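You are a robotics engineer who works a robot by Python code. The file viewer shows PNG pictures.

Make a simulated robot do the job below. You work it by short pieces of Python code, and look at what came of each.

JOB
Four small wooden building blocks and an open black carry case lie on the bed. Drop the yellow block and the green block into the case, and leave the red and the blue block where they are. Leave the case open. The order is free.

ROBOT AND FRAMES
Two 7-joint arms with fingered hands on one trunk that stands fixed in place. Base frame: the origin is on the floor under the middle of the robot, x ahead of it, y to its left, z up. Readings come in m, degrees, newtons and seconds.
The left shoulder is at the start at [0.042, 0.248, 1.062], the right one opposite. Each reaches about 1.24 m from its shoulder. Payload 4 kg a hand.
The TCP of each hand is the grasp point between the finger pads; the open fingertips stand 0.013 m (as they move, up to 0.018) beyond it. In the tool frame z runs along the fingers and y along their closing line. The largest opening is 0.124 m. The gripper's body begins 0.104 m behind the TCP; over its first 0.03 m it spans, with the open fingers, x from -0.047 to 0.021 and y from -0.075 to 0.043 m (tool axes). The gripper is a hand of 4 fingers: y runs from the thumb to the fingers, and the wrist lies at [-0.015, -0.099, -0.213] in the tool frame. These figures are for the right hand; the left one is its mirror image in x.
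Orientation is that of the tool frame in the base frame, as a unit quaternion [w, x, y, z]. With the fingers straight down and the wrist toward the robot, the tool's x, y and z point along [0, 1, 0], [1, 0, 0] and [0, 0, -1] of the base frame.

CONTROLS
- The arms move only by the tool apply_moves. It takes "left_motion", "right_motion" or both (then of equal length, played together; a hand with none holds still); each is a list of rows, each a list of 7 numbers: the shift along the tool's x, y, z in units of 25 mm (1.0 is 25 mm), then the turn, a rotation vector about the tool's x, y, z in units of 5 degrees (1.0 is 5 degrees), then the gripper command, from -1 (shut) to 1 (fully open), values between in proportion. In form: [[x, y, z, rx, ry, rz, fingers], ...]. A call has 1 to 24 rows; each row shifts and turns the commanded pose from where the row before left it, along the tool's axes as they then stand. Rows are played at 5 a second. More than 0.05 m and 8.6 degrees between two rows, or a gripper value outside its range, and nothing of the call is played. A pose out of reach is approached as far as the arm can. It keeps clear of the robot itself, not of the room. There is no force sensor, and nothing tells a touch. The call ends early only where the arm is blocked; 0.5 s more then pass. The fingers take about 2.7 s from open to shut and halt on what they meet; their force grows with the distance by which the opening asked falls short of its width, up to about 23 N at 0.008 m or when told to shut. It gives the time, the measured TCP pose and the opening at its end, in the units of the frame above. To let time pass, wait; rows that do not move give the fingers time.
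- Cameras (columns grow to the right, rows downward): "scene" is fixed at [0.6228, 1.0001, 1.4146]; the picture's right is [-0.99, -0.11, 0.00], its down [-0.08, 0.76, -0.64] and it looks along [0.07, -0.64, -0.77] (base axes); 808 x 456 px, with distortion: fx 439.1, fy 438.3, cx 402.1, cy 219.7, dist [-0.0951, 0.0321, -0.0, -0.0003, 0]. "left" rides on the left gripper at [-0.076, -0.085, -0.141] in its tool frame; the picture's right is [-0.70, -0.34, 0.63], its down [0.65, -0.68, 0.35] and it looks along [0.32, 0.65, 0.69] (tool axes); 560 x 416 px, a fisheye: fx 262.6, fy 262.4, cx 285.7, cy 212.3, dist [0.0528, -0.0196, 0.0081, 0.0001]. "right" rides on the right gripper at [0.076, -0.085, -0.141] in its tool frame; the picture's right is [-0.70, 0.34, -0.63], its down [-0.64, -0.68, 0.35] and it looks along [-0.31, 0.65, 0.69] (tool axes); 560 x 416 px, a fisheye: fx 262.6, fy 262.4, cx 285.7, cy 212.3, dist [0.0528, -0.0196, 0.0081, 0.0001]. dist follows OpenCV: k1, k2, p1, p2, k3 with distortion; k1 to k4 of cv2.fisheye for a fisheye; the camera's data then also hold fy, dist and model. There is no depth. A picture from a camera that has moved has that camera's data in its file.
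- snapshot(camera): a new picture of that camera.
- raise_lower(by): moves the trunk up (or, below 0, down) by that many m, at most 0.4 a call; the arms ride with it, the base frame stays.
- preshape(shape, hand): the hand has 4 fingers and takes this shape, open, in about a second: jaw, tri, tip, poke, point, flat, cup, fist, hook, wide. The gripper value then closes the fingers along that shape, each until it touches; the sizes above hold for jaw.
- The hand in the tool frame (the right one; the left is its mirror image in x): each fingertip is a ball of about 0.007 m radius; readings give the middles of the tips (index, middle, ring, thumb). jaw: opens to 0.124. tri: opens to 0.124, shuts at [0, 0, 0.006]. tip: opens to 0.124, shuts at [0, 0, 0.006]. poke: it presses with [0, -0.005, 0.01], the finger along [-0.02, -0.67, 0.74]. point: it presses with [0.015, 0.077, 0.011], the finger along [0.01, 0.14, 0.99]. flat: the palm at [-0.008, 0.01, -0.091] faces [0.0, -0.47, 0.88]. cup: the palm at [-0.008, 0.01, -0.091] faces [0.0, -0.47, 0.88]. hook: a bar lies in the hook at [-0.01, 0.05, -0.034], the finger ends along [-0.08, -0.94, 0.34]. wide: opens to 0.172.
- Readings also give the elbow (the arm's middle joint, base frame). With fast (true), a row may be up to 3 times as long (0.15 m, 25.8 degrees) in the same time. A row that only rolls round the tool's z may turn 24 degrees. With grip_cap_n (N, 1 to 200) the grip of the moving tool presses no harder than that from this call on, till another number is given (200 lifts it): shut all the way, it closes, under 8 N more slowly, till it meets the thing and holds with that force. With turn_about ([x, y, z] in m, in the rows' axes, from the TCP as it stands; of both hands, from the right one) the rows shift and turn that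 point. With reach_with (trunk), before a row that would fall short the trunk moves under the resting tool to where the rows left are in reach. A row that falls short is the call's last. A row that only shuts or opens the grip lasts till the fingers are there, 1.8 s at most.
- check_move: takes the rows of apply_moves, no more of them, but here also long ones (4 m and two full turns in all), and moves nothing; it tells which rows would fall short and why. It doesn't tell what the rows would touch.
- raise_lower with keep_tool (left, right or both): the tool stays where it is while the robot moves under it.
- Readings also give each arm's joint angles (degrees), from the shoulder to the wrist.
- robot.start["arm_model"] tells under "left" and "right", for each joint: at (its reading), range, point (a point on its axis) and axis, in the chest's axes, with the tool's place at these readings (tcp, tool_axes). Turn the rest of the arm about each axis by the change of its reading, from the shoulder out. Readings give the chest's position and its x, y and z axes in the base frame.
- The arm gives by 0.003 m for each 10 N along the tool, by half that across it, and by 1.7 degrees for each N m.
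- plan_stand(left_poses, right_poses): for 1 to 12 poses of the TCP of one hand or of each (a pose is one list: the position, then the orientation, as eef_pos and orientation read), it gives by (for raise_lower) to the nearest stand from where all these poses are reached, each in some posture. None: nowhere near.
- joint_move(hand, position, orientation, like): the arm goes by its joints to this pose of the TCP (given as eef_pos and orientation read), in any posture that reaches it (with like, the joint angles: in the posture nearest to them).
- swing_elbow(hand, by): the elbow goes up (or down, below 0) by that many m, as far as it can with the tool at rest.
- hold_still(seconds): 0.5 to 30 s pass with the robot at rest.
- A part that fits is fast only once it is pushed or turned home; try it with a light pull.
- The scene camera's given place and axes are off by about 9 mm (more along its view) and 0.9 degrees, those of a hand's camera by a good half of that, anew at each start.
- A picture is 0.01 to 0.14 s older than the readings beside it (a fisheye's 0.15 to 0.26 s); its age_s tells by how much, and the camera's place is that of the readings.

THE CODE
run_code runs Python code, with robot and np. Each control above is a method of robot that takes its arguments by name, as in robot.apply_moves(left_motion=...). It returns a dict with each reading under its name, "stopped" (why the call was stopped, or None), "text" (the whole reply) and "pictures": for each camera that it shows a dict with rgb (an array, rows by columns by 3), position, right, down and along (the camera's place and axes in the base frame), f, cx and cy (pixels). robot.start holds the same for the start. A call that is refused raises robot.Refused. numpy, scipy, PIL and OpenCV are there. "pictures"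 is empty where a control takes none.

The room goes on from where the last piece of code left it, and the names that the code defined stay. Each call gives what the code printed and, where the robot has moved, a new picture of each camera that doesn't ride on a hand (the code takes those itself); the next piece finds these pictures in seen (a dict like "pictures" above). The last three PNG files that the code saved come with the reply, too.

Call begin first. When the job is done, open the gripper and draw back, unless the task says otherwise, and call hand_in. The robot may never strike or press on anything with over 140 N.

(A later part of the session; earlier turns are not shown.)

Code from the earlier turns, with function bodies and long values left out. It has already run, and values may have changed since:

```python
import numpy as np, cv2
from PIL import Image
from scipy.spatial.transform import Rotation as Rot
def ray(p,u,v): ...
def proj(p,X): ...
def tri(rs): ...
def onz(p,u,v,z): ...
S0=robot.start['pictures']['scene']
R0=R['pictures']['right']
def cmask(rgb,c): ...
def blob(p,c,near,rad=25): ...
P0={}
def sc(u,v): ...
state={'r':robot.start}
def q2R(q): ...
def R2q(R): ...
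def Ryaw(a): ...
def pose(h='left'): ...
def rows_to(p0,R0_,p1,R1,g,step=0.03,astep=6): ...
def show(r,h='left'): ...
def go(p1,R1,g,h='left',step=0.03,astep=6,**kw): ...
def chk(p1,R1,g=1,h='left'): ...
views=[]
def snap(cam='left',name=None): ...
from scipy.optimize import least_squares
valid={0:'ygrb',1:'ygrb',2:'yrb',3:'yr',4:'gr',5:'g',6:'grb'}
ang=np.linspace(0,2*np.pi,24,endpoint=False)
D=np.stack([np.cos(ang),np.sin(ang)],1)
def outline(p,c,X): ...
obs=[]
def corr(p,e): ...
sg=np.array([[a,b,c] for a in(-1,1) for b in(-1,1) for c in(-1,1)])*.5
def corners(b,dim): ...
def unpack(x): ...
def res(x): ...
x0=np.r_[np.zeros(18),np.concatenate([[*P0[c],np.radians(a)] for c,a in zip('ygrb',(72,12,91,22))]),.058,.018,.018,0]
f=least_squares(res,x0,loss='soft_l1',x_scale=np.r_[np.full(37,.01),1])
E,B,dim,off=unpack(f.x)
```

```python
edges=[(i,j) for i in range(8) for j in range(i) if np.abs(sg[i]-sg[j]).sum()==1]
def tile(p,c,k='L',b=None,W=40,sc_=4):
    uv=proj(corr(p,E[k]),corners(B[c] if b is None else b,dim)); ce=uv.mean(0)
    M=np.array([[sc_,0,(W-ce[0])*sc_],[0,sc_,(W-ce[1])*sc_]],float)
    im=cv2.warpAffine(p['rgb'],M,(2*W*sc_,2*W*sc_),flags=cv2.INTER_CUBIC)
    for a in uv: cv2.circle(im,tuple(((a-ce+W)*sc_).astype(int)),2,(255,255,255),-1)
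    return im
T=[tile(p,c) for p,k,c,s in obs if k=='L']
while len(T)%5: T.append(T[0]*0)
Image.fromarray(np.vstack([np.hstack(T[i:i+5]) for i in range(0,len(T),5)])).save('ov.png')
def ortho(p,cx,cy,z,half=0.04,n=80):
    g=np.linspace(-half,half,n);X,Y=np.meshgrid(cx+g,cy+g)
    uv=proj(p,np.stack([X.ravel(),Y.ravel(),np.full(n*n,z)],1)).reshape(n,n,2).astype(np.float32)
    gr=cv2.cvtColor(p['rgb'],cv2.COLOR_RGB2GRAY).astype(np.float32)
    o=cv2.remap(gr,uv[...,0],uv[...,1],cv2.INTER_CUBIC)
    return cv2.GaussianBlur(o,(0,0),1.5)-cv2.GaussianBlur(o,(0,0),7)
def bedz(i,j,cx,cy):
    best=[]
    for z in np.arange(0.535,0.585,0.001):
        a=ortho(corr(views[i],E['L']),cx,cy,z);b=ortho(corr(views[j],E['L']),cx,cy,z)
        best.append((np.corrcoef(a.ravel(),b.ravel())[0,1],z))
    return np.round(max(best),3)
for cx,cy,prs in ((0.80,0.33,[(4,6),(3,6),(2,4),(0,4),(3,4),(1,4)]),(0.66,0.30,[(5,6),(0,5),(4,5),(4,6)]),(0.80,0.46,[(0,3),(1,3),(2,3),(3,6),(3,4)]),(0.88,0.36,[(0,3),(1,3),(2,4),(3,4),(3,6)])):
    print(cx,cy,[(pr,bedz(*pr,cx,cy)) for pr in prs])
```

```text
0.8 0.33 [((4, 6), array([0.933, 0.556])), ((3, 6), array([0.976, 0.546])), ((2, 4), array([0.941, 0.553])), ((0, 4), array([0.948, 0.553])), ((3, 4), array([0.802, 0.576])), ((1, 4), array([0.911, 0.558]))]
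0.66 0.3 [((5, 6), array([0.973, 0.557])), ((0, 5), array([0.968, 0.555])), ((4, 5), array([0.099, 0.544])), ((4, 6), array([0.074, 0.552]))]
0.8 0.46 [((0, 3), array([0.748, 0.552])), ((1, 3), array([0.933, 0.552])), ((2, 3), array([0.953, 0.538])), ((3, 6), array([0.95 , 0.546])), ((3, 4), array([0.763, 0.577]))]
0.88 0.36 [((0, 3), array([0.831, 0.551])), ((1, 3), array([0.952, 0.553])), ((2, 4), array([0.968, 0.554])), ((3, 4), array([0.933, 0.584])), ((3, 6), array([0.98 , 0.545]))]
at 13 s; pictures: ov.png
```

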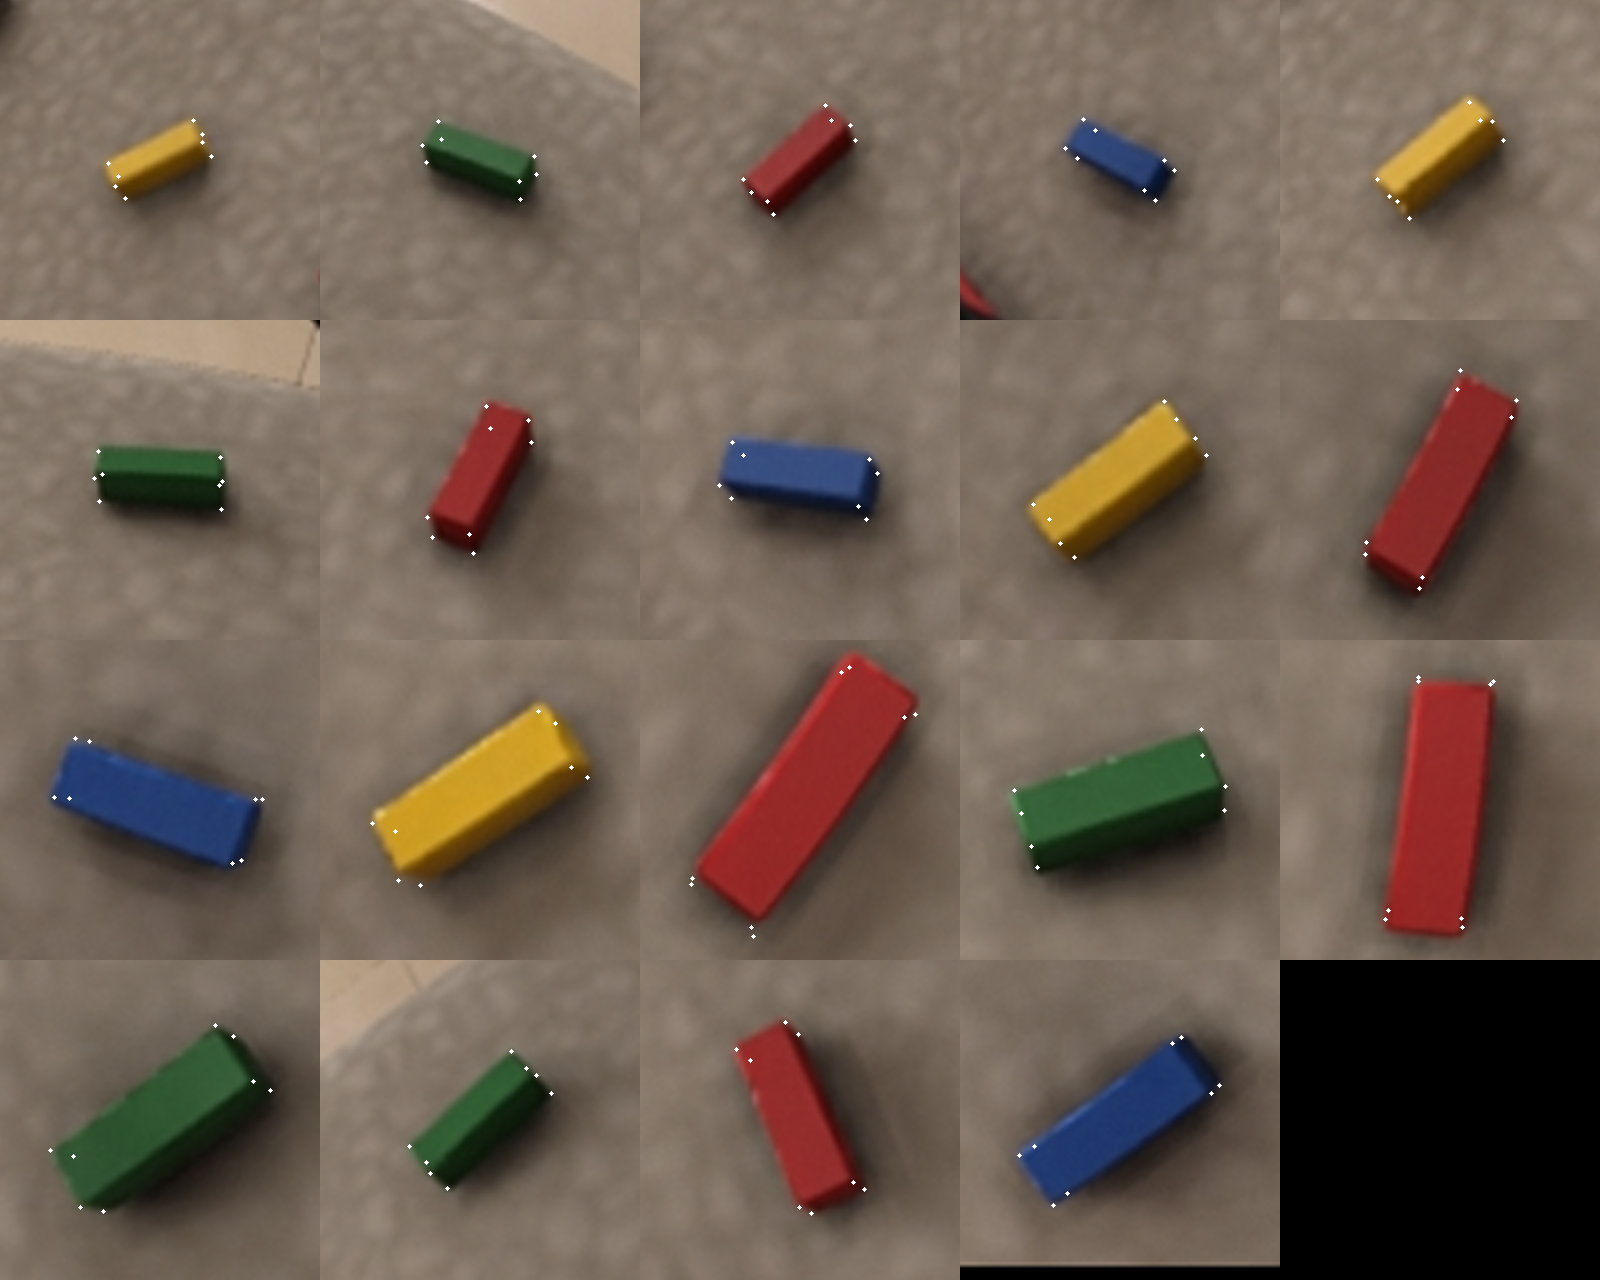

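```python
def settle(t=0.5):
    r=robot.hold_still(seconds=t); state['r']=r; return r
go((0.877,0.451,0.70),Ryaw(-21.5),1); settle(); snap('left')
r=robot.preshape(shape='tri',hand='left'); state['r']=r; print(r['left_fingertips'])
for g in (0.4,0.0,-0.2):
    r=robot.apply_moves(left_motion=[[0,0,0,0,0,0,g]]); r=settle(); print(g,r['left_width'],r['left_fingertips'])
go((0.877,0.451,0.63),Ryaw(-21.5),-0.2); r=settle(); show(r); snap('left','v1.png')
```

```text
t 15.5 pos [0.8766, 0.4535, 0.701] q [0.002, 0.826, 0.564, -0.001] w 0.1235 stopped None joints [48.4, 38.5, -18.6, 83.2, 51.8, -75.3, -10.0] elbow [0.3339, 0.5598, 0.7686]
[[-0.0089, 0.0689, 0.0051], [0.0084, 0.0686, 0.0052], [0.0243, -0.0101, -0.0633], [0.0006, -0.0687, 0.0014]]
0.4 0.0864 [[-0.0083, 0.0502, 0.0055], [0.0076, 0.0504, 0.0053], [0.0241, -0.0101, -0.0668], [0.0002, -0.0507, 0.0039]]
0.0 0.0619 [[-0.0094, 0.0383, 0.0052], [0.0092, 0.0379, 0.0045], [0.0241, -0.0101, -0.0668], [0.0002, -0.0398, 0.0055]]
-0.2 0.0497 [[-0.0085, 0.0321, 0.0044], [0.0086, 0.0312, 0.0038], [0.0241, -0.0101, -0.0668], [-0.0002, -0.0329, 0.0068]]
t 23.2 pos [0.8784, 0.4513, 0.6261] q [-0.002, 0.826, 0.563, 0.0] w 0.0497 stopped None joints [45.1, 36.9, -19.5, 79.7, 50.3, -69.5, -12.6] elbow [0.3215, 0.551, 0.7415]
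t 24.0 pos [0.8781, 0.4514, 0.6264] q [-0.002, 0.826, 0.563, 0.0] w 0.0497 stopped None joints [45.1, 36.9, -19.5, 79.8, 50.3, -69.5, -12.6] elbow [0.3215, 0.551, 0.7415]
at 24 s; pictures: scene, v1.png
```

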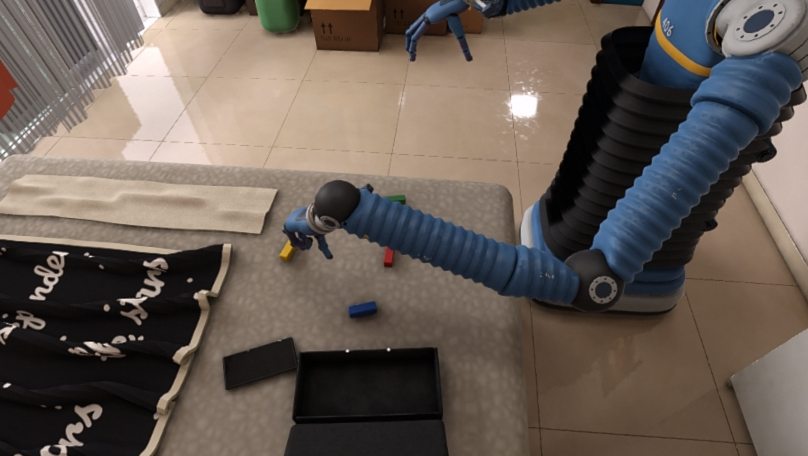

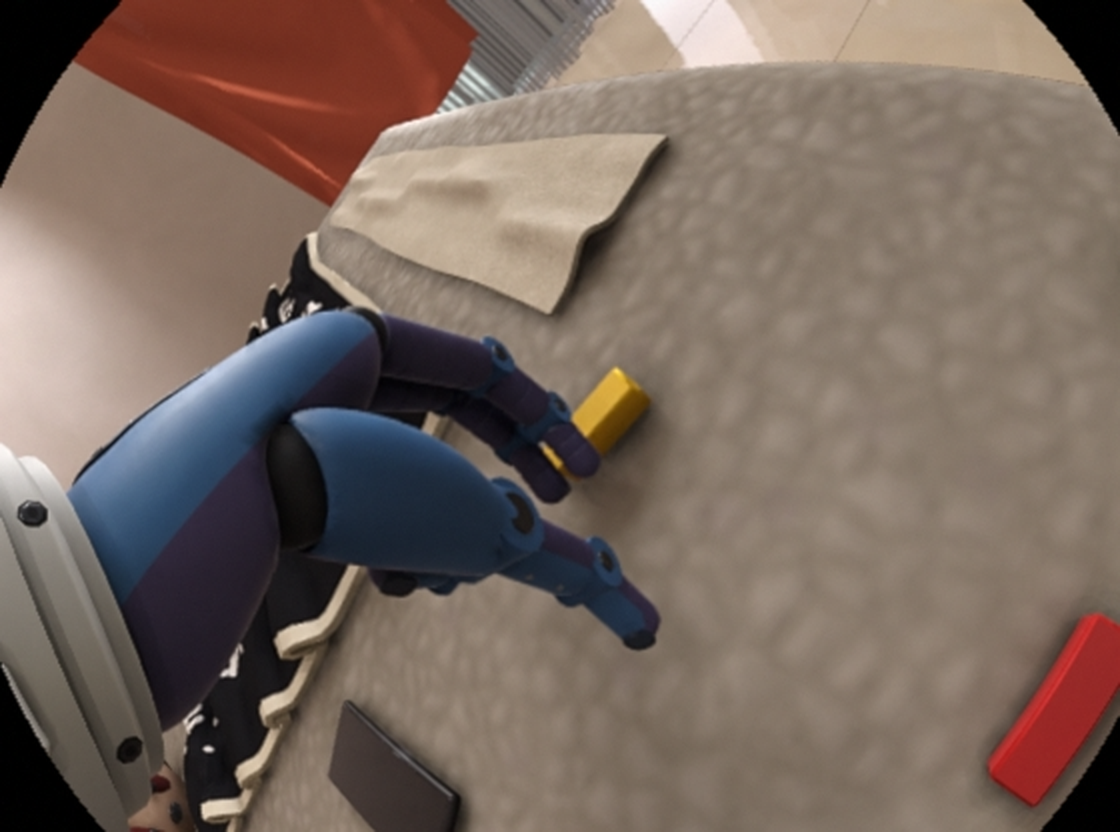

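```python
Image.fromarray(views[7]['rgb']).resize((1120,832),Image.LANCZOS).save('v0.png')
go((0.877,0.451,0.70),Ryaw(-21.5),0.2); settle(); snap('left','v1.png')
go((0.85,0.55,0.72),Ryaw(-21.5),0.2); settle(); snap('left','v2.png')
```

```text
t 25.2 pos [0.876, 0.449, 0.7036] q [-0.002, 0.826, 0.563, 0.0] w 0.0731 stopped None joints [48.7, 38.3, -19.0, 83.5, 51.2, -75.6, -9.7] elbow [0.3342, 0.5607, 0.7667]
t 27.1 pos [0.8492, 0.5493, 0.7176] q [0.002, 0.826, 0.563, -0.001] w 0.0732 stopped None joints [46.5, 44.3, -14.1, 81.4, 58.1, -75.8, -16.5] elbow [0.3017, 0.6059, 0.7854]
at 28 s; pictures: scene, v0.png, v1.png, v2.png
```

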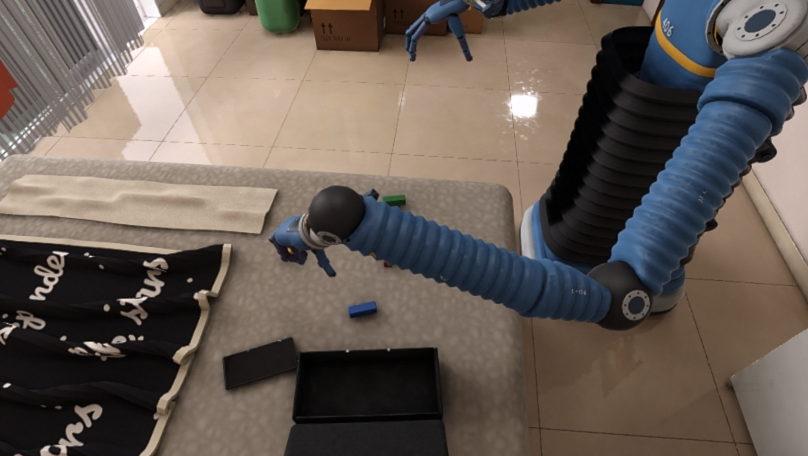

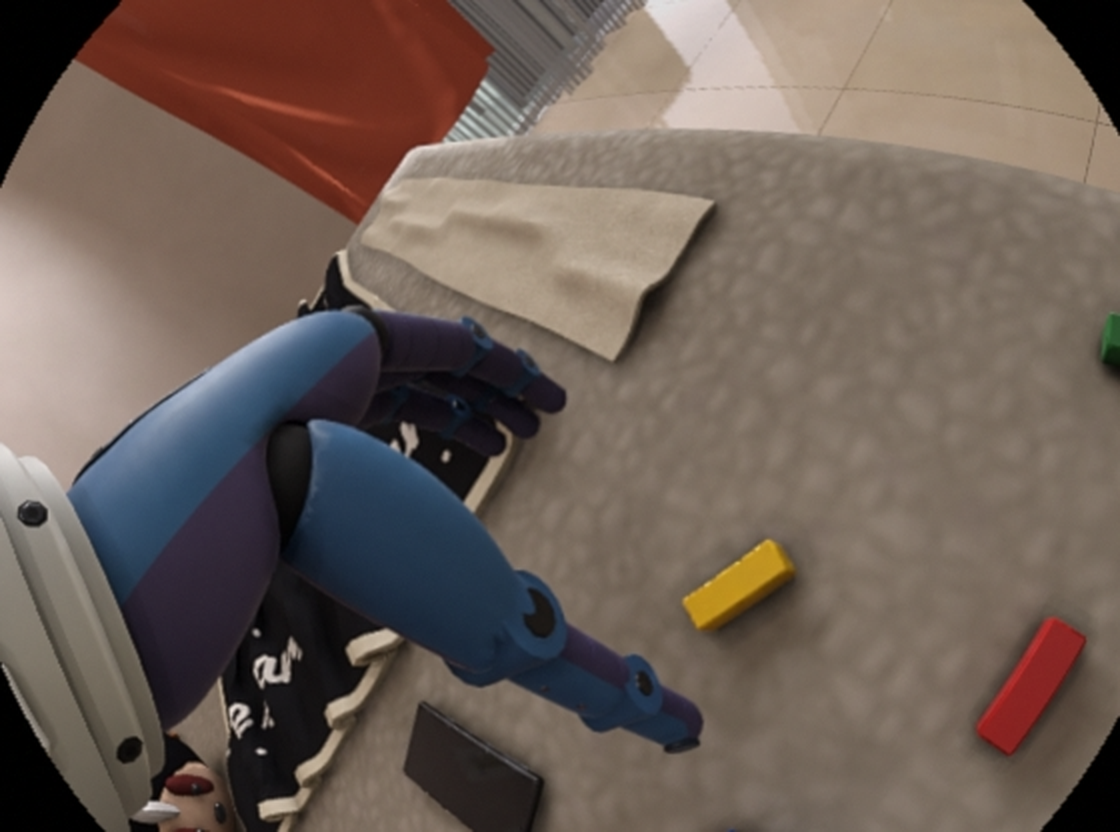

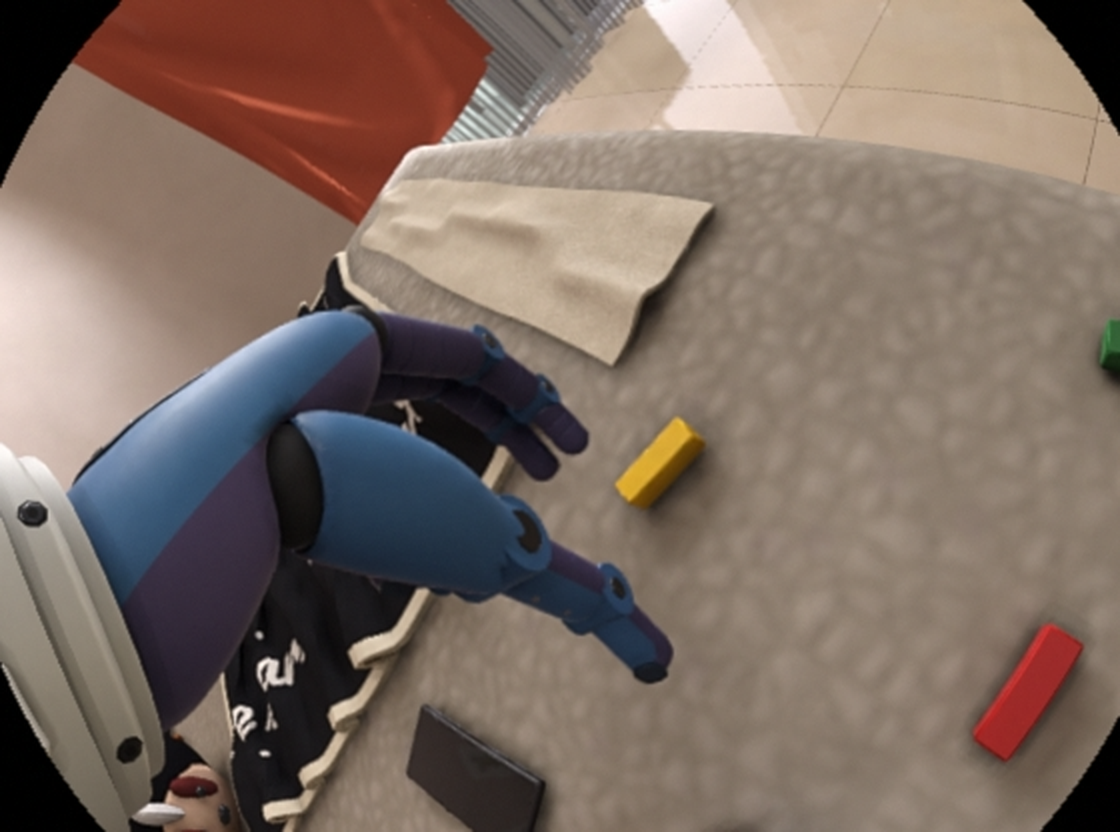

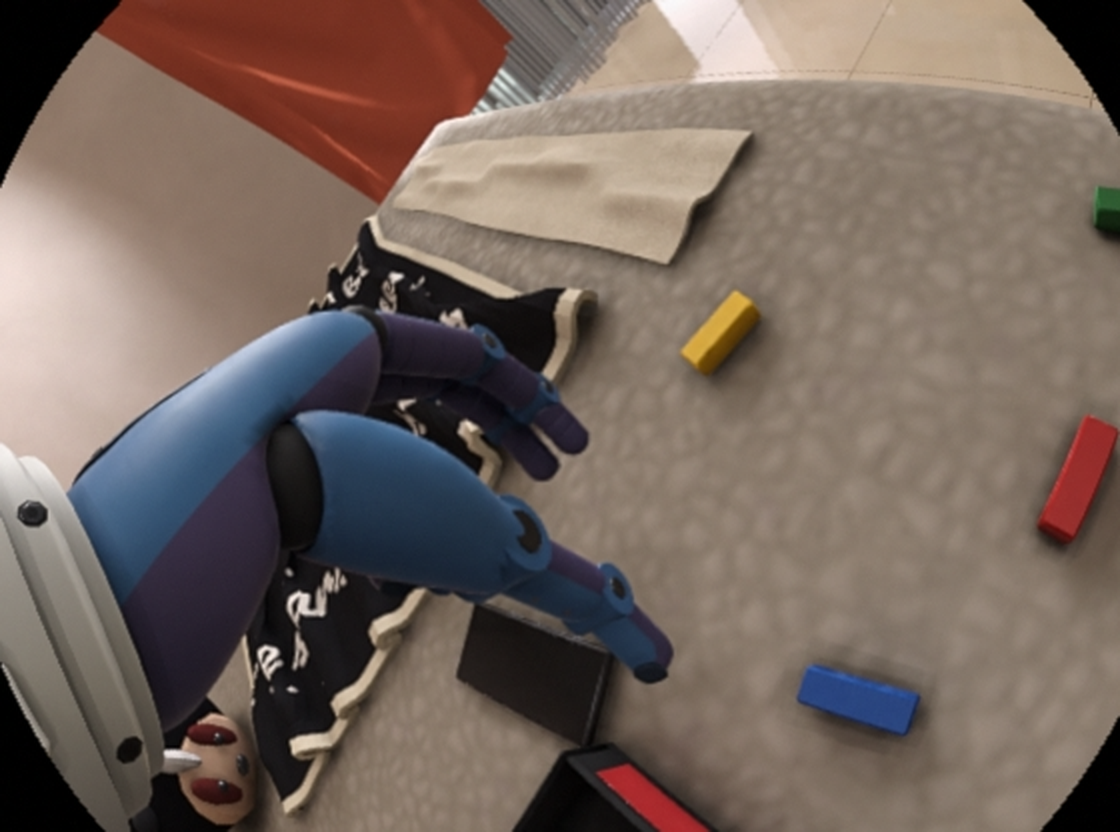

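```python
rs=[ray(corr(views[9],E['L']),330,231),ray(corr(views[10],E['L']),360,166)]
print(tri(rs)); Yn=onz(corr(views[9],E['L']),330,231,0.565); print(Yn)
P1={c:B[c][:3] for c in 'ygrb'}; P1['Y']=Yn
valid={0:'ygrb',1:'ygrb',2:'yrb',3:'yr',4:'gr',5:'g',6:'grb',7:'yr',9:'Yr',10:'Yb'}
def fit(valid,yaws):
    obs=[]
    for i,cs in valid.items():
        for c in cs: obs.append((views[i],'L',i,c,outline(views[i],c.lower(),P1[c])))
    for c in 'ygrb': obs.append((S0,'S',None,c,outline(S0,c,P0[c])))
    for c in 'ygr': obs.append((R0,'R',None,c,outline(R0,c,P0[c])))
    names=list(yaws); vi=list(valid); nb=len(names)
    def unpack(x):
        return ({k:x[6*i:6*i+6] for i,k in enumerate('LSR')},{c:x[22+4*i:26+4*i] for i,c in enumerate(names)},x[18:21],x[21],{v:x[22+4*nb+6*i:28+4*nb+6*i] for i,v in enumerate(vi)})
    def res(x):
        E,B,dim,off,V=unpack(x);out=[]
        for p,k,i,c,s in obs:
            e=E[k]+(V[i] if i is not None else 0)
            uv=proj(corr(p,e),corners(B[c],dim)); out.append(((uv@D.T).max(0)+off-s)/1.0)
        out+= [E['L']/np.r_[[.003]*3,[.006]*3],E['R']/np.r_[[.003]*3,[.006]*3],E['S']/np.r_[[.007]*3,[.01]*3]]
        for v in vi: out.append(V[v]/(np.r_[[.0005]*3,[.002]*3]*(6 if v in(1,2,3) else 1)))
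        zs=np.array([B[c][2] for c in names]); out.append((zs-zs.mean())/0.001)
        return np.concatenate(out)
    x0=np.r_[np.zeros(18),.058,.018,.018,0,np.concatenate([[*P1[c],np.radians(a)] for c,a in yaws.items()]),np.zeros(6*len(vi))]
    xs=np.full(len(x0),.01);xs[21]=1
    f=least_squares(res,x0,x_scale=xs)
    E,B,dim,off,V=unpack(f.x)
    print(E,dim,off,np.std(f.fun))
    sd=np.sqrt(np.diag(np.linalg.inv(f.jac.T@f.jac)))
    for i,c in enumerate(names): print(c,B[c][:3],np.degrees(B[c][3]),sd[22+4*i:25+4*i])
    return E,B,dim,V
E,B,dim,V=fit(valid,dict(y=68,g=12,r=90,b=20,Y=68))
for v in V: print(v,V[v])
```

```text
(array([0.9678, 0.4187, 0.5669]), [0.0005933072496492561, 0.0005933072496495321])
[0.9684 0.4187 0.565 ]
{'L': array([ 0.0026,  0.0016, -0.0013, -0.0001,  0.0055, -0.0016]), 'S': array([-0.    , -0.0002, -0.0065, -0.0046, -0.0039,  0.0096]), 'R': array([ 0.0009,  0.0035, -0.0015, -0.0024, -0.0002,  0.001 ])} [0.0589 0.0191 0.0148] -0.8111315725911399 0.5892315910910537
y [0.8711 0.4538 0.5704] 68.5224014554065 [0.001  0.001  0.0029]
g [0.7306 0.2393 0.5701] 12.626426474899686 [0.001  0.001  0.0028]
r [0.7211 0.4124 0.5703] 89.72424889088781 [0.0008 0.0008 0.0027]
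b [0.7622 0.5615 0.5681] 19.367800991185156 [0.0009 0.0008 0.0028]
Y [0.9619 0.4192 0.5707] 77.67942553414453 [0.0015 0.0012 0.0029]
0 [-0.0002 -0.0001 -0.0001  0.0005 -0.0008 -0.0015]
1 [ 0.0008 -0.0013 -0.0009 -0.0021 -0.0045  0.0056]
2 [ 0.0005 -0.002   0.0011 -0.0068  0.0008  0.0024]
3 [-0.0016  0.0028 -0.0021 -0.0064 -0.0042  0.0111]
4 [ 0.      0.0003 -0.0004 -0.0006  0.0016  0.0006]
5 [-0.0004  0.0002 -0.0001 -0.001  -0.0017  0.0007]
6 [ 0.0002 -0.0002  0.      0.0011  0.0017  0.0012]
7 [-0.0001  0.0004  0.0004 -0.0009 -0.0015  0.0005]
9 [ 0.0002 -0.0002  0.0003  0.0002 -0.0001 -0.0014]
10 [ 0.0003 -0.0003 -0.0001  0.0011  0.0018 -0.0008]
at 28 s; pictures: none, as the robot has not moved
```

```python
def tilt(ax,a): return Rot.from_euler(ax,a,degrees=True).as_matrix()
go((0.80,0.48,0.68),tilt('y',-30)@Ryaw(-15),0.6); settle(0.7); snap('left','v0.png')
go((0.80,0.42,0.70),tilt('x',-30)@Ryaw(-15),0.6); settle(0.7); snap('left','v1.png')
go((0.88,0.48,0.70),tilt('x',25)@Ryaw(-15),0.6); settle(0.7); snap('left','v2.png')
```

```text
t 29.1 pos [0.8, 0.4797, 0.6833] q [0.157, 0.767, 0.587, 0.207] w 0.0989 stopped None joints [20.1, 39.0, -0.5, 104.5, 41.0, -45.4, -7.7] elbow [0.1554, 0.5756, 0.6712]
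t 31.8 pos [0.8, 0.4192, 0.6993] q [0.204, 0.767, 0.587, -0.161] w 0.0989 stopped None joints [34.5, 38.7, -4.9, 90.4, 71.9, -70.6, 0.4] elbow [0.248, 0.5716, 0.7078]
t 34.8 pos [0.8804, 0.4809, 0.6999] q [-0.171, 0.773, 0.596, 0.131] w 0.0989 stopped None joints [52.3, 40.7, -31.3, 86.9, 28.9, -78.5, -2.2] elbow [0.3444, 0.5742, 0.7898]
at 36 s; pictures: scene, v0.png, v1.png, v2.png
```

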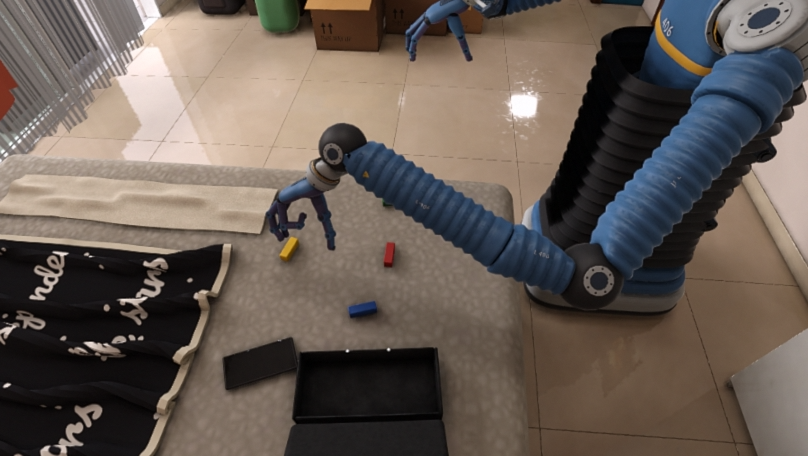

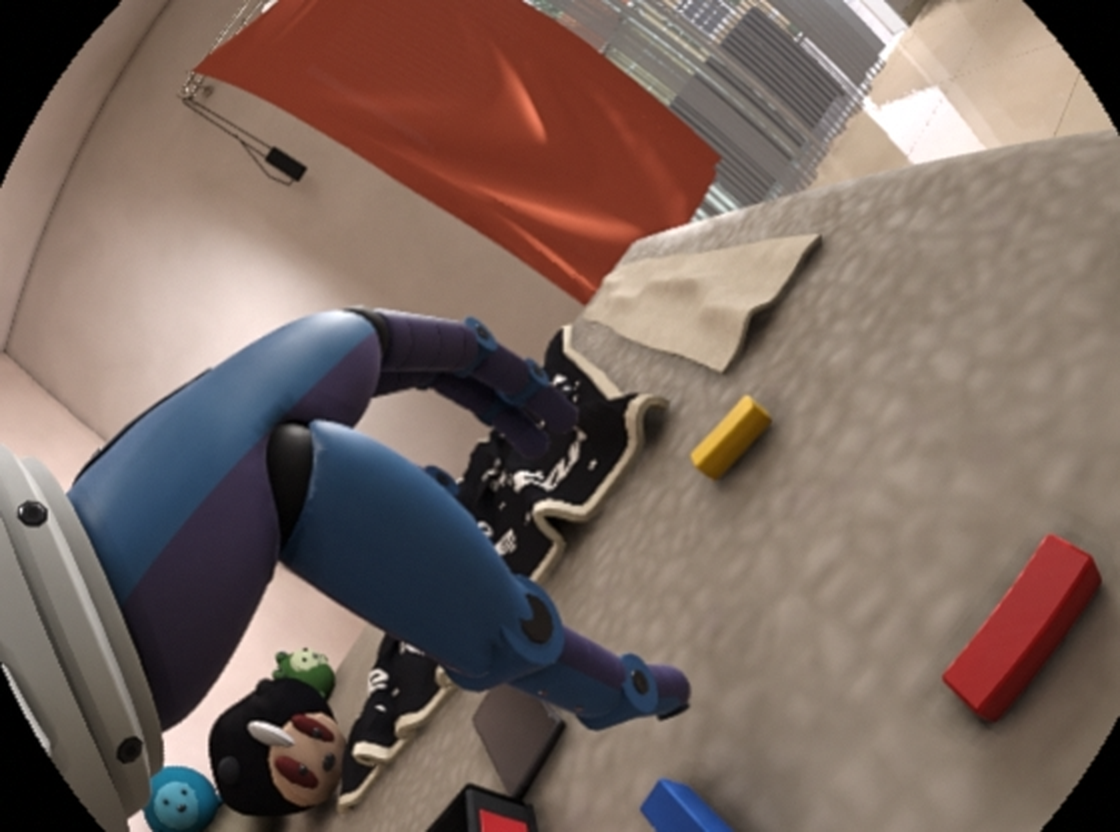

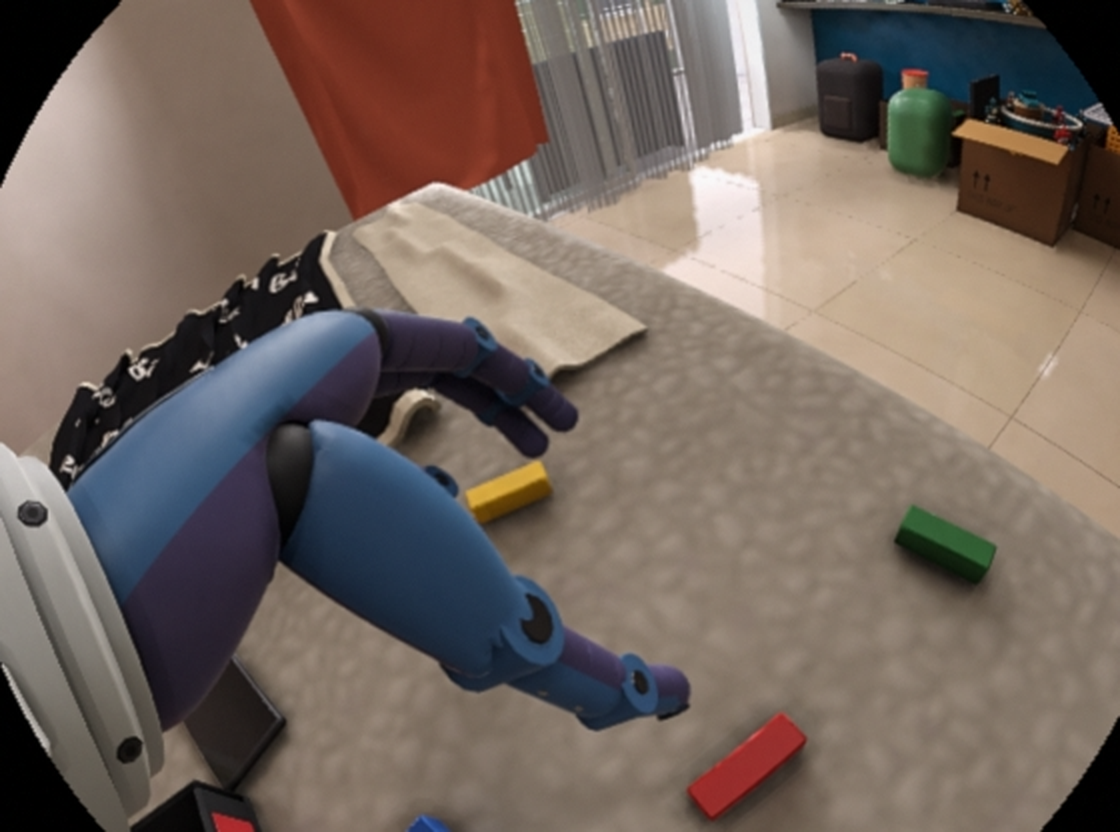

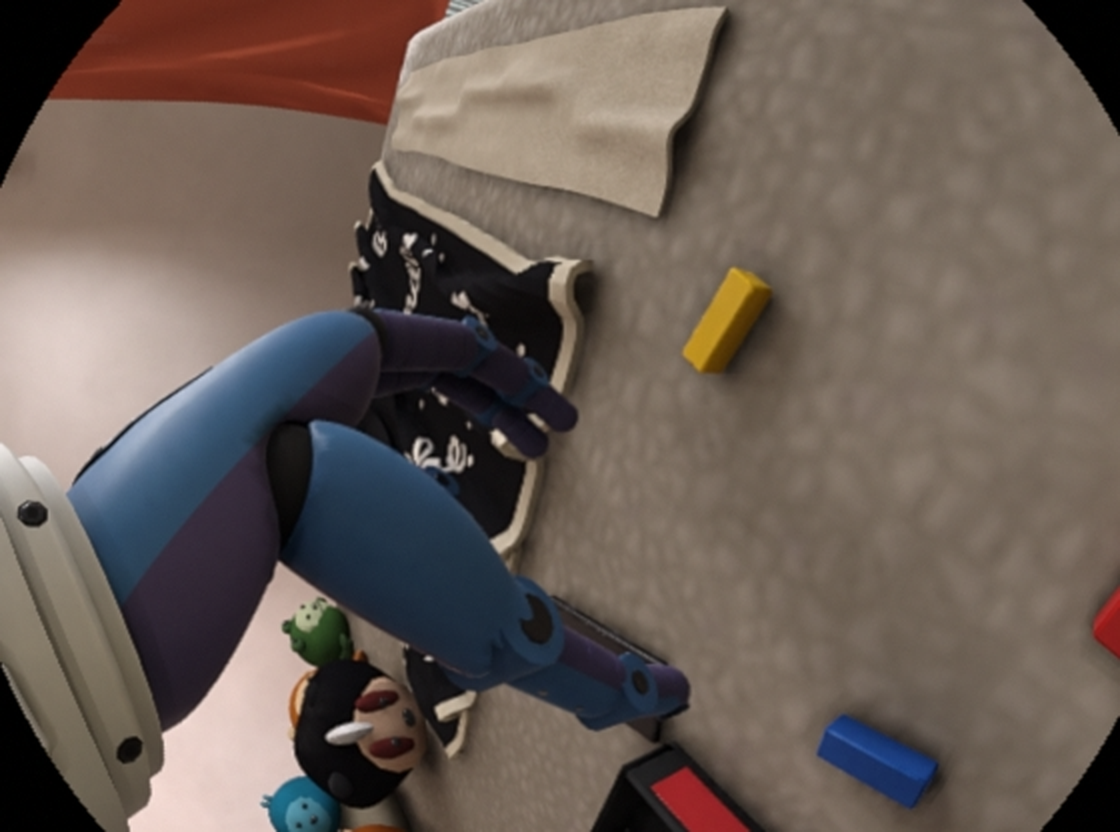

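```python
valid.update({11:'Yr',12:'gr',13:'Yb'})
E,B,dim,V=fit(valid,dict(y=68,g=12,r=90,b=20,Y=78))
cv=lambda i:corr(views[i],E['L']+V.get(i,0))
Sc=corr(S0,E['S'])
for a,b,c in (((482,810),(587,394),(607,464)),((1027,792),(734,558),(906,630)),((1048,1060),(640,638),(787,798)),((455,1075),(520,466),None)):
    rs=[ray(Sc,*sc(*a)),ray(cv(0),b[0]/2,b[1]/2)]
    if c: rs.append(ray(cv(1),c[0]/2,c[1]/2))
    print(tri(rs))
def bedz(i,j,cx,cy):
    best=[]
    for z in np.arange(0.535,0.585,0.001):
        a=ortho(cv(i),cx,cy,z);b=ortho(cv(j),cx,cy,z)
        best.append((np.corrcoef(a.ravel(),b.ravel())[0,1],z))
    return np.round(max(best),3)
for cx,cy,prs in ((0.80,0.33,[(4,6),(0,4),(11,12),(11,4),(7,12)]),(0.66,0.30,[(5,6),(0,5)]),(0.88,0.36,[(11,13),(12,13),(9,11),(9,13),(9,10)])):
    print(cx,cy,[(pr,bedz(*pr,cx,cy)) for pr in prs])
chk((0.962,0.419,0.575),Ryaw(-12.5))
```

```text
{'L': array([ 0.0024,  0.0012, -0.0016,  0.0007,  0.0059, -0.0014]), 'S': array([ 0.0003, -0.0011, -0.006 , -0.0048, -0.0042,  0.0092]), 'R': array([ 0.0018,  0.0037, -0.0017, -0.0025, -0.0007,  0.0014])} [0.0589 0.0191 0.0155] -0.8808666238557289 0.5864962844037417
y [0.8711 0.4533 0.571 ] 68.5694871975912 [0.0009 0.0008 0.0012]
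g [0.7307 0.2388 0.5704] 12.606951944818231 [0.0008 0.0008 0.0012]
r [0.7211 0.412  0.5711] 89.71960514937433 [0.0006 0.0006 0.001 ]
b [0.762  0.5611 0.5691] 19.572693658016885 [0.0007 0.0007 0.0011]
Y [0.9621 0.4186 0.5708] 76.70360547616345 [0.0012 0.0008 0.0012]
(array([0.8612, 0.6865, 0.6022]), [0.0026164109252940037, 0.003015923505261585, 0.0018284939809322844])
(array([0.5957, 0.645 , 0.5868]), [0.004184224255102778, 0.00435943118289933, 0.00491023562413833])
(array([0.5812, 0.7727, 0.5881]), [0.0017084785522543874, 0.006980245753377374, 0.0082146558436096])
(array([0.8437, 0.8104, 0.6045]), [0.0012286791323096525, 0.0012286791323096319])
0.8 0.33 [((4, 6), array([0.98 , 0.558])), ((0, 4), array([0.957, 0.561])), ((11, 12), array([0.973, 0.56 ])), ((11, 4), array([0.966, 0.559])), ((7, 12), array([0.982, 0.56 ]))]
0.66 0.3 [((5, 6), array([0.979, 0.558])), ((0, 5), array([0.971, 0.56 ]))]
0.88 0.36 [((11, 13), array([0.967, 0.559])), ((12, 13), array([0.983, 0.557])), ((9, 11), array([0.968, 0.559])), ((9, 13), array([0.989, 0.56 ])), ((9, 10), array([0.978, 0.558]))]
every row is in reach
left fingertips at the last pose, as now bent (base frame): [[1.016, 0.398, 0.571], [1.02, 0.415, 0.571], [0.958, 0.444, 0.643], [0.906, 0.431, 0.571]]
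at 36 s; pictures: scene
```

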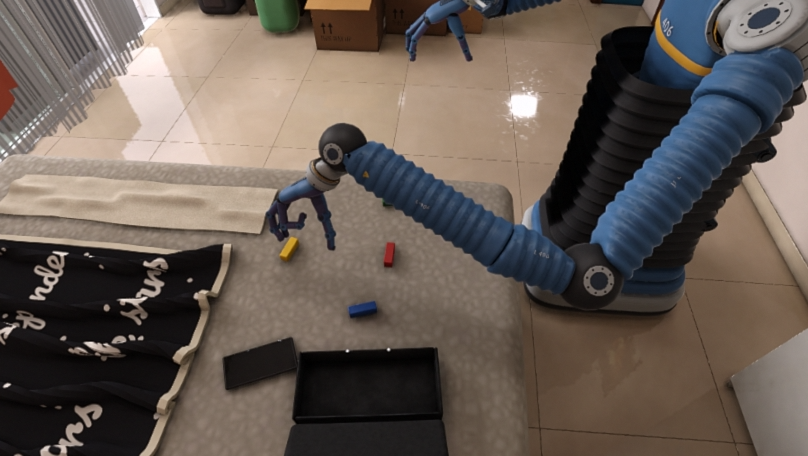

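```python
RY=Ryaw(-13.3); Y=B['Y'][:3].copy()
go((Y[0],Y[1],0.68),RY,-0.1)
go((Y[0],Y[1],0.61),RY,-0.1,step=0.015); r=settle(); show(r)
p=snap('left')
def overlay(p,b,name,r=None):
    q=corr(p,E['L']); im=cv2.resize(p['rgb'],None,fx=3,fy=3,interpolation=cv2.INTER_CUBIC)
    if b is not None:
        for a in proj(q,corners(b,dim)): cv2.circle(im,tuple(((a+.5)*3).astype(int)),3,(255,255,255),-1)
    P,R_=pose('left')
    for t in state['r']['left_fingertips']:
        a=proj(q,P+R_@np.array(t))[0]; cv2.circle(im,tuple(((a+.5)*3).astype(int)),3,(255,0,0),-1)
    Image.fromarray(im[400:1200,500:1400]).save(name)
overlay(p,B['Y'],'v1.png')
```

```text
t 37.0 pos [0.9628, 0.4197, 0.6806] q [0.001, 0.784, 0.621, -0.001] w 0.0562 stopped None joints [56.6, 31.1, -24.0, 69.7, 43.2, -70.5, -4.5] elbow [0.3998, 0.5017, 0.7803]
t 38.5 pos [0.9615, 0.4168, 0.61] q [0.001, 0.784, 0.621, -0.001] w 0.0566 stopped None joints [53.7, 29.7, -24.2, 66.1, 42.4, -64.9, -6.5] elbow [0.3872, 0.491, 0.7582]
t 39.0 pos [0.9616, 0.417, 0.6102] q [0.001, 0.784, 0.621, -0.001] w 0.0566 stopped None joints [53.7, 29.7, -24.2, 66.1, 42.4, -64.8, -6.5] elbow [0.3872, 0.491, 0.7582]
at 39 s; pictures: scene, v1.png
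```

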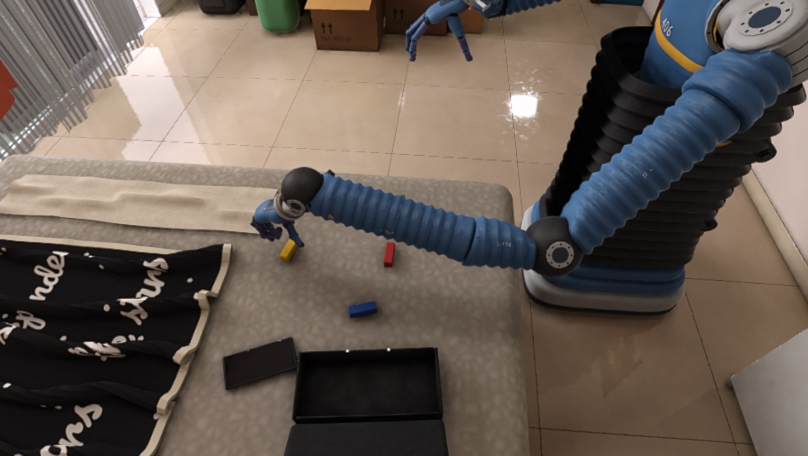

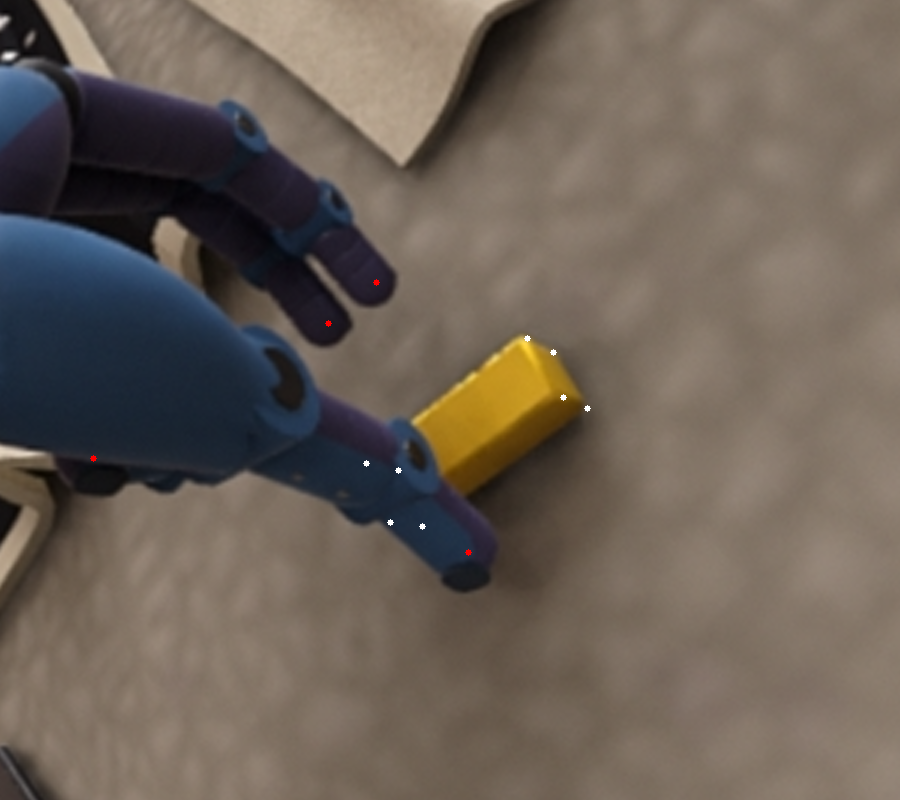

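```python
go((Y[0],Y[1],0.585),RY,-0.1,step=0.01); r=settle()
go((Y[0],Y[1],0.5755),RY,-0.1,step=0.005); r=settle(); show(r); print(r['left_fingertips'])
p=snap('left'); overlay(p,B['Y'],'v1.png')
```

```text
t 39.9 pos [0.9624, 0.4198, 0.5879] q [0.0, 0.784, 0.621, 0.0] w 0.0566 stopped None joints [52.9, 29.2, -24.3, 64.5, 42.4, -62.8, -7.5] elbow [0.3871, 0.4898, 0.7518]
t 41.2 pos [0.9602, 0.4196, 0.5742] q [-0.003, 0.785, 0.62, 0.002] w 0.0566 stopped None joints [52.5, 28.9, -24.5, 63.9, 41.8, -62.0, -7.6] elbow [0.3875, 0.485, 0.7502]
t 41.7 pos [0.9603, 0.4195, 0.5745] q [-0.003, 0.785, 0.62, 0.002] w 0.0566 stopped None joints [52.5, 28.9, -24.5, 63.9, 41.8, -62.0, -7.6] elbow [0.3875, 0.485, 0.7502]
[[-0.0083, 0.0357, 0.0057], [0.0089, 0.0351, 0.0047], [0.0243, -0.0112, -0.0662], [0.0006, -0.0372, 0.006]]
at 42 s; pictures: scene, v1.png
```

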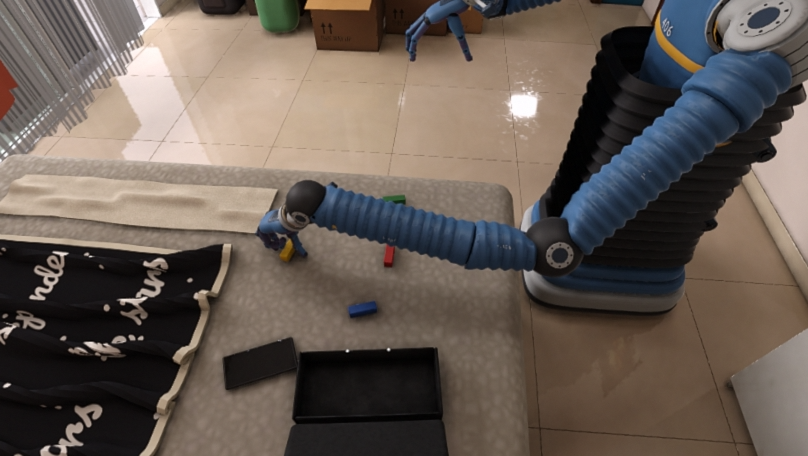

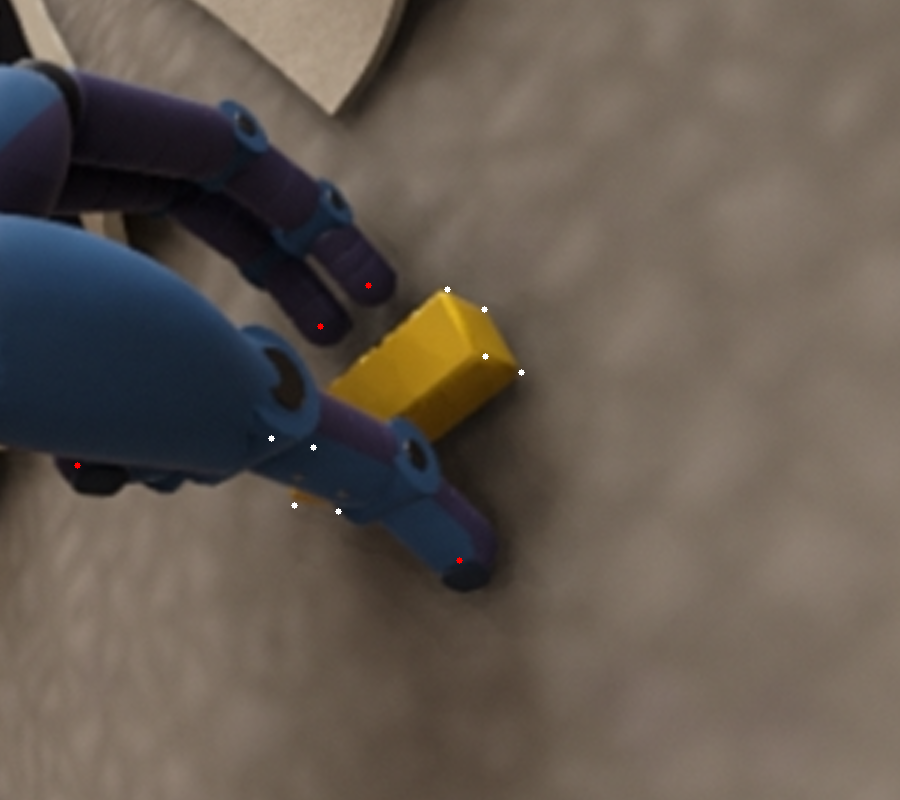

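```python
r=robot.apply_moves(left_motion=[[0,0.04,-0.02,0,0,0,-0.3],[0,0,0,0,0,0,-0.5],[0,0,0,0,0,0,-1]],grip_cap_n=10); r=settle(); show(r); print(r['left_fingertips'])
p=snap('left'); overlay(p,B['Y'],'v0.png')
if 0.010<r['left_width']<0.026:
    P,_=pose(); go((P[0],P[1],0.63),RY,-1,step=0.012); r=settle(); show(r)
    p=snap('left'); overlay(p,None,'v1.png')
```

```text
t 43.9 pos [0.9634, 0.4184, 0.5747] q [-0.002, 0.785, 0.62, 0.002] w 0.0237 stopped None joints [52.7, 28.7, -24.5, 63.4, 41.9, -61.8, -7.8] elbow [0.3846, 0.4848, 0.752]
[[-0.0083, 0.019, 0.0045], [0.0084, 0.0176, 0.004], [0.0243, -0.0061, -0.0786], [0.0003, -0.0164, 0.0082]]
t 45.2 pos [0.9619, 0.4172, 0.6298] q [0.001, 0.784, 0.621, -0.001] w 0.0234 stopped None joints [54.4, 29.9, -23.8, 67.0, 42.5, -66.4, -6.1] elbow [0.3921, 0.4928, 0.766]
t 45.7 pos [0.9619, 0.4172, 0.6294] q [0.0, 0.784, 0.621, -0.002] w 0.0234 stopped None joints [54.4, 29.9, -23.8, 67.0, 42.5, -66.4, -6.1] elbow [0.3921, 0.4928, 0.766]
at 46 s; pictures: scene, v0.png, v1.png
```

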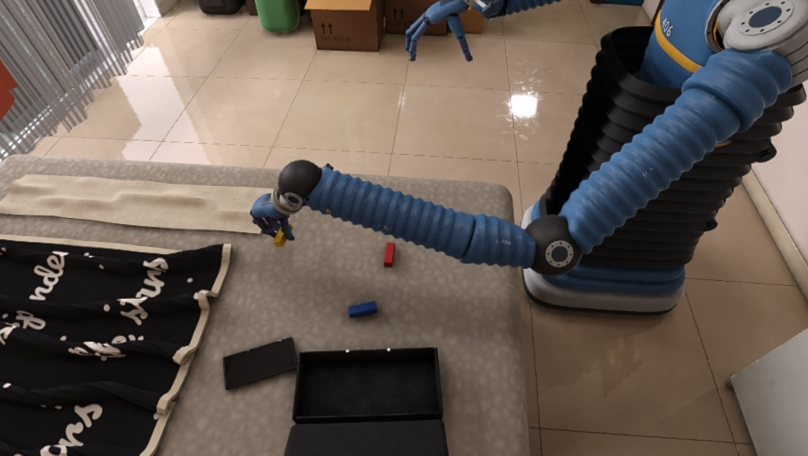

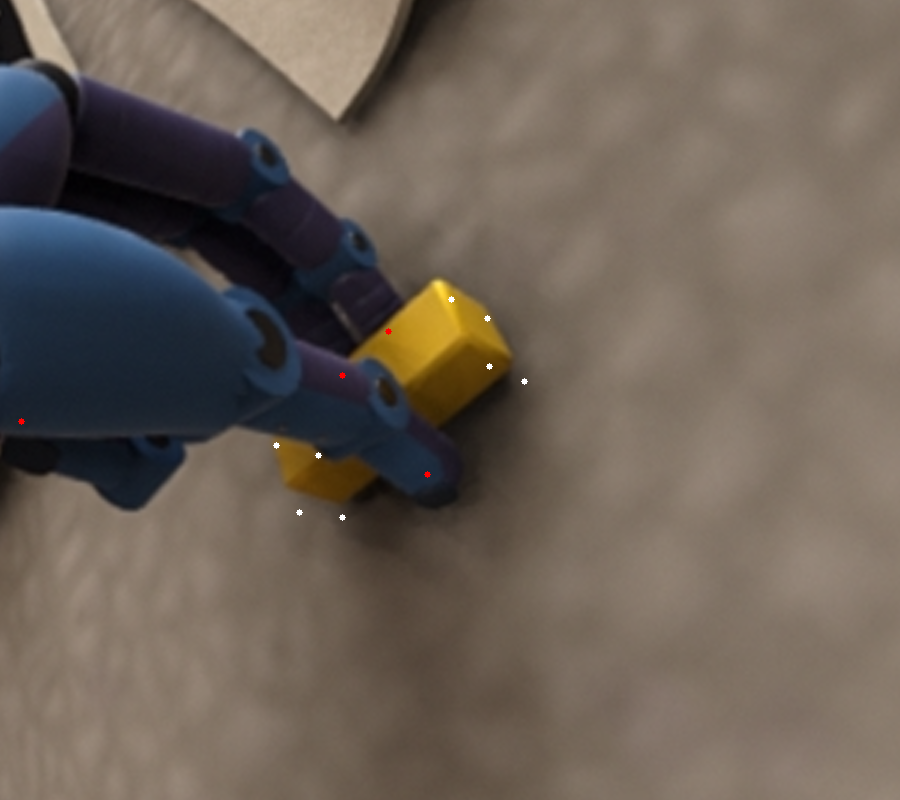

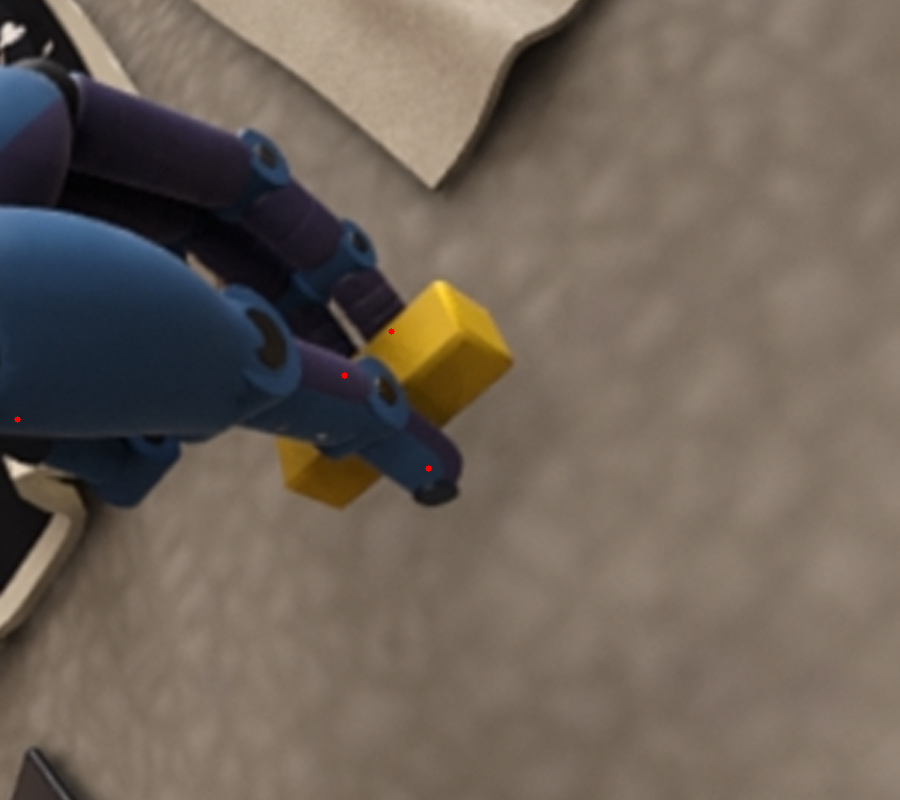

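```python
P,_=pose(); go((P[0],P[1],0.71),RY,-1,step=0.02)
go((0.80,0.62,0.72),Ryaw(0),-1,step=0.025); settle(); pa=snap('left','v0.png')
go((0.765,0.737,0.70),Ryaw(5),-1,step=0.02); settle(); pb=snap('left','v1.png')
```

```text
t 47.1 pos [0.9621, 0.4159, 0.7109] q [-0.002, 0.784, 0.62, 0.002] w 0.0212 stopped None joints [58.0, 31.0, -23.5, 71.0, 42.6, -73.1, -3.9] elbow [0.408, 0.5036, 0.7916]
t 49.7 pos [0.799, 0.6227, 0.7194] q [0.002, 0.708, 0.707, 0.0] w 0.0215 stopped None joints [38.2, 50.3, -9.1, 88.2, 49.6, -73.7, 4.6] elbow [0.2376, 0.6438, 0.7867]
t 51.9 pos [0.7659, 0.7373, 0.6993] q [0.001, 0.677, 0.736, 0.001] w 0.0215 stopped None joints [33.2, 54.9, -3.6, 81.8, 53.4, -69.2, -0.1] elbow [0.1997, 0.6716, 0.8012]
at 52 s; pictures: scene, v0.png, v1.png
```

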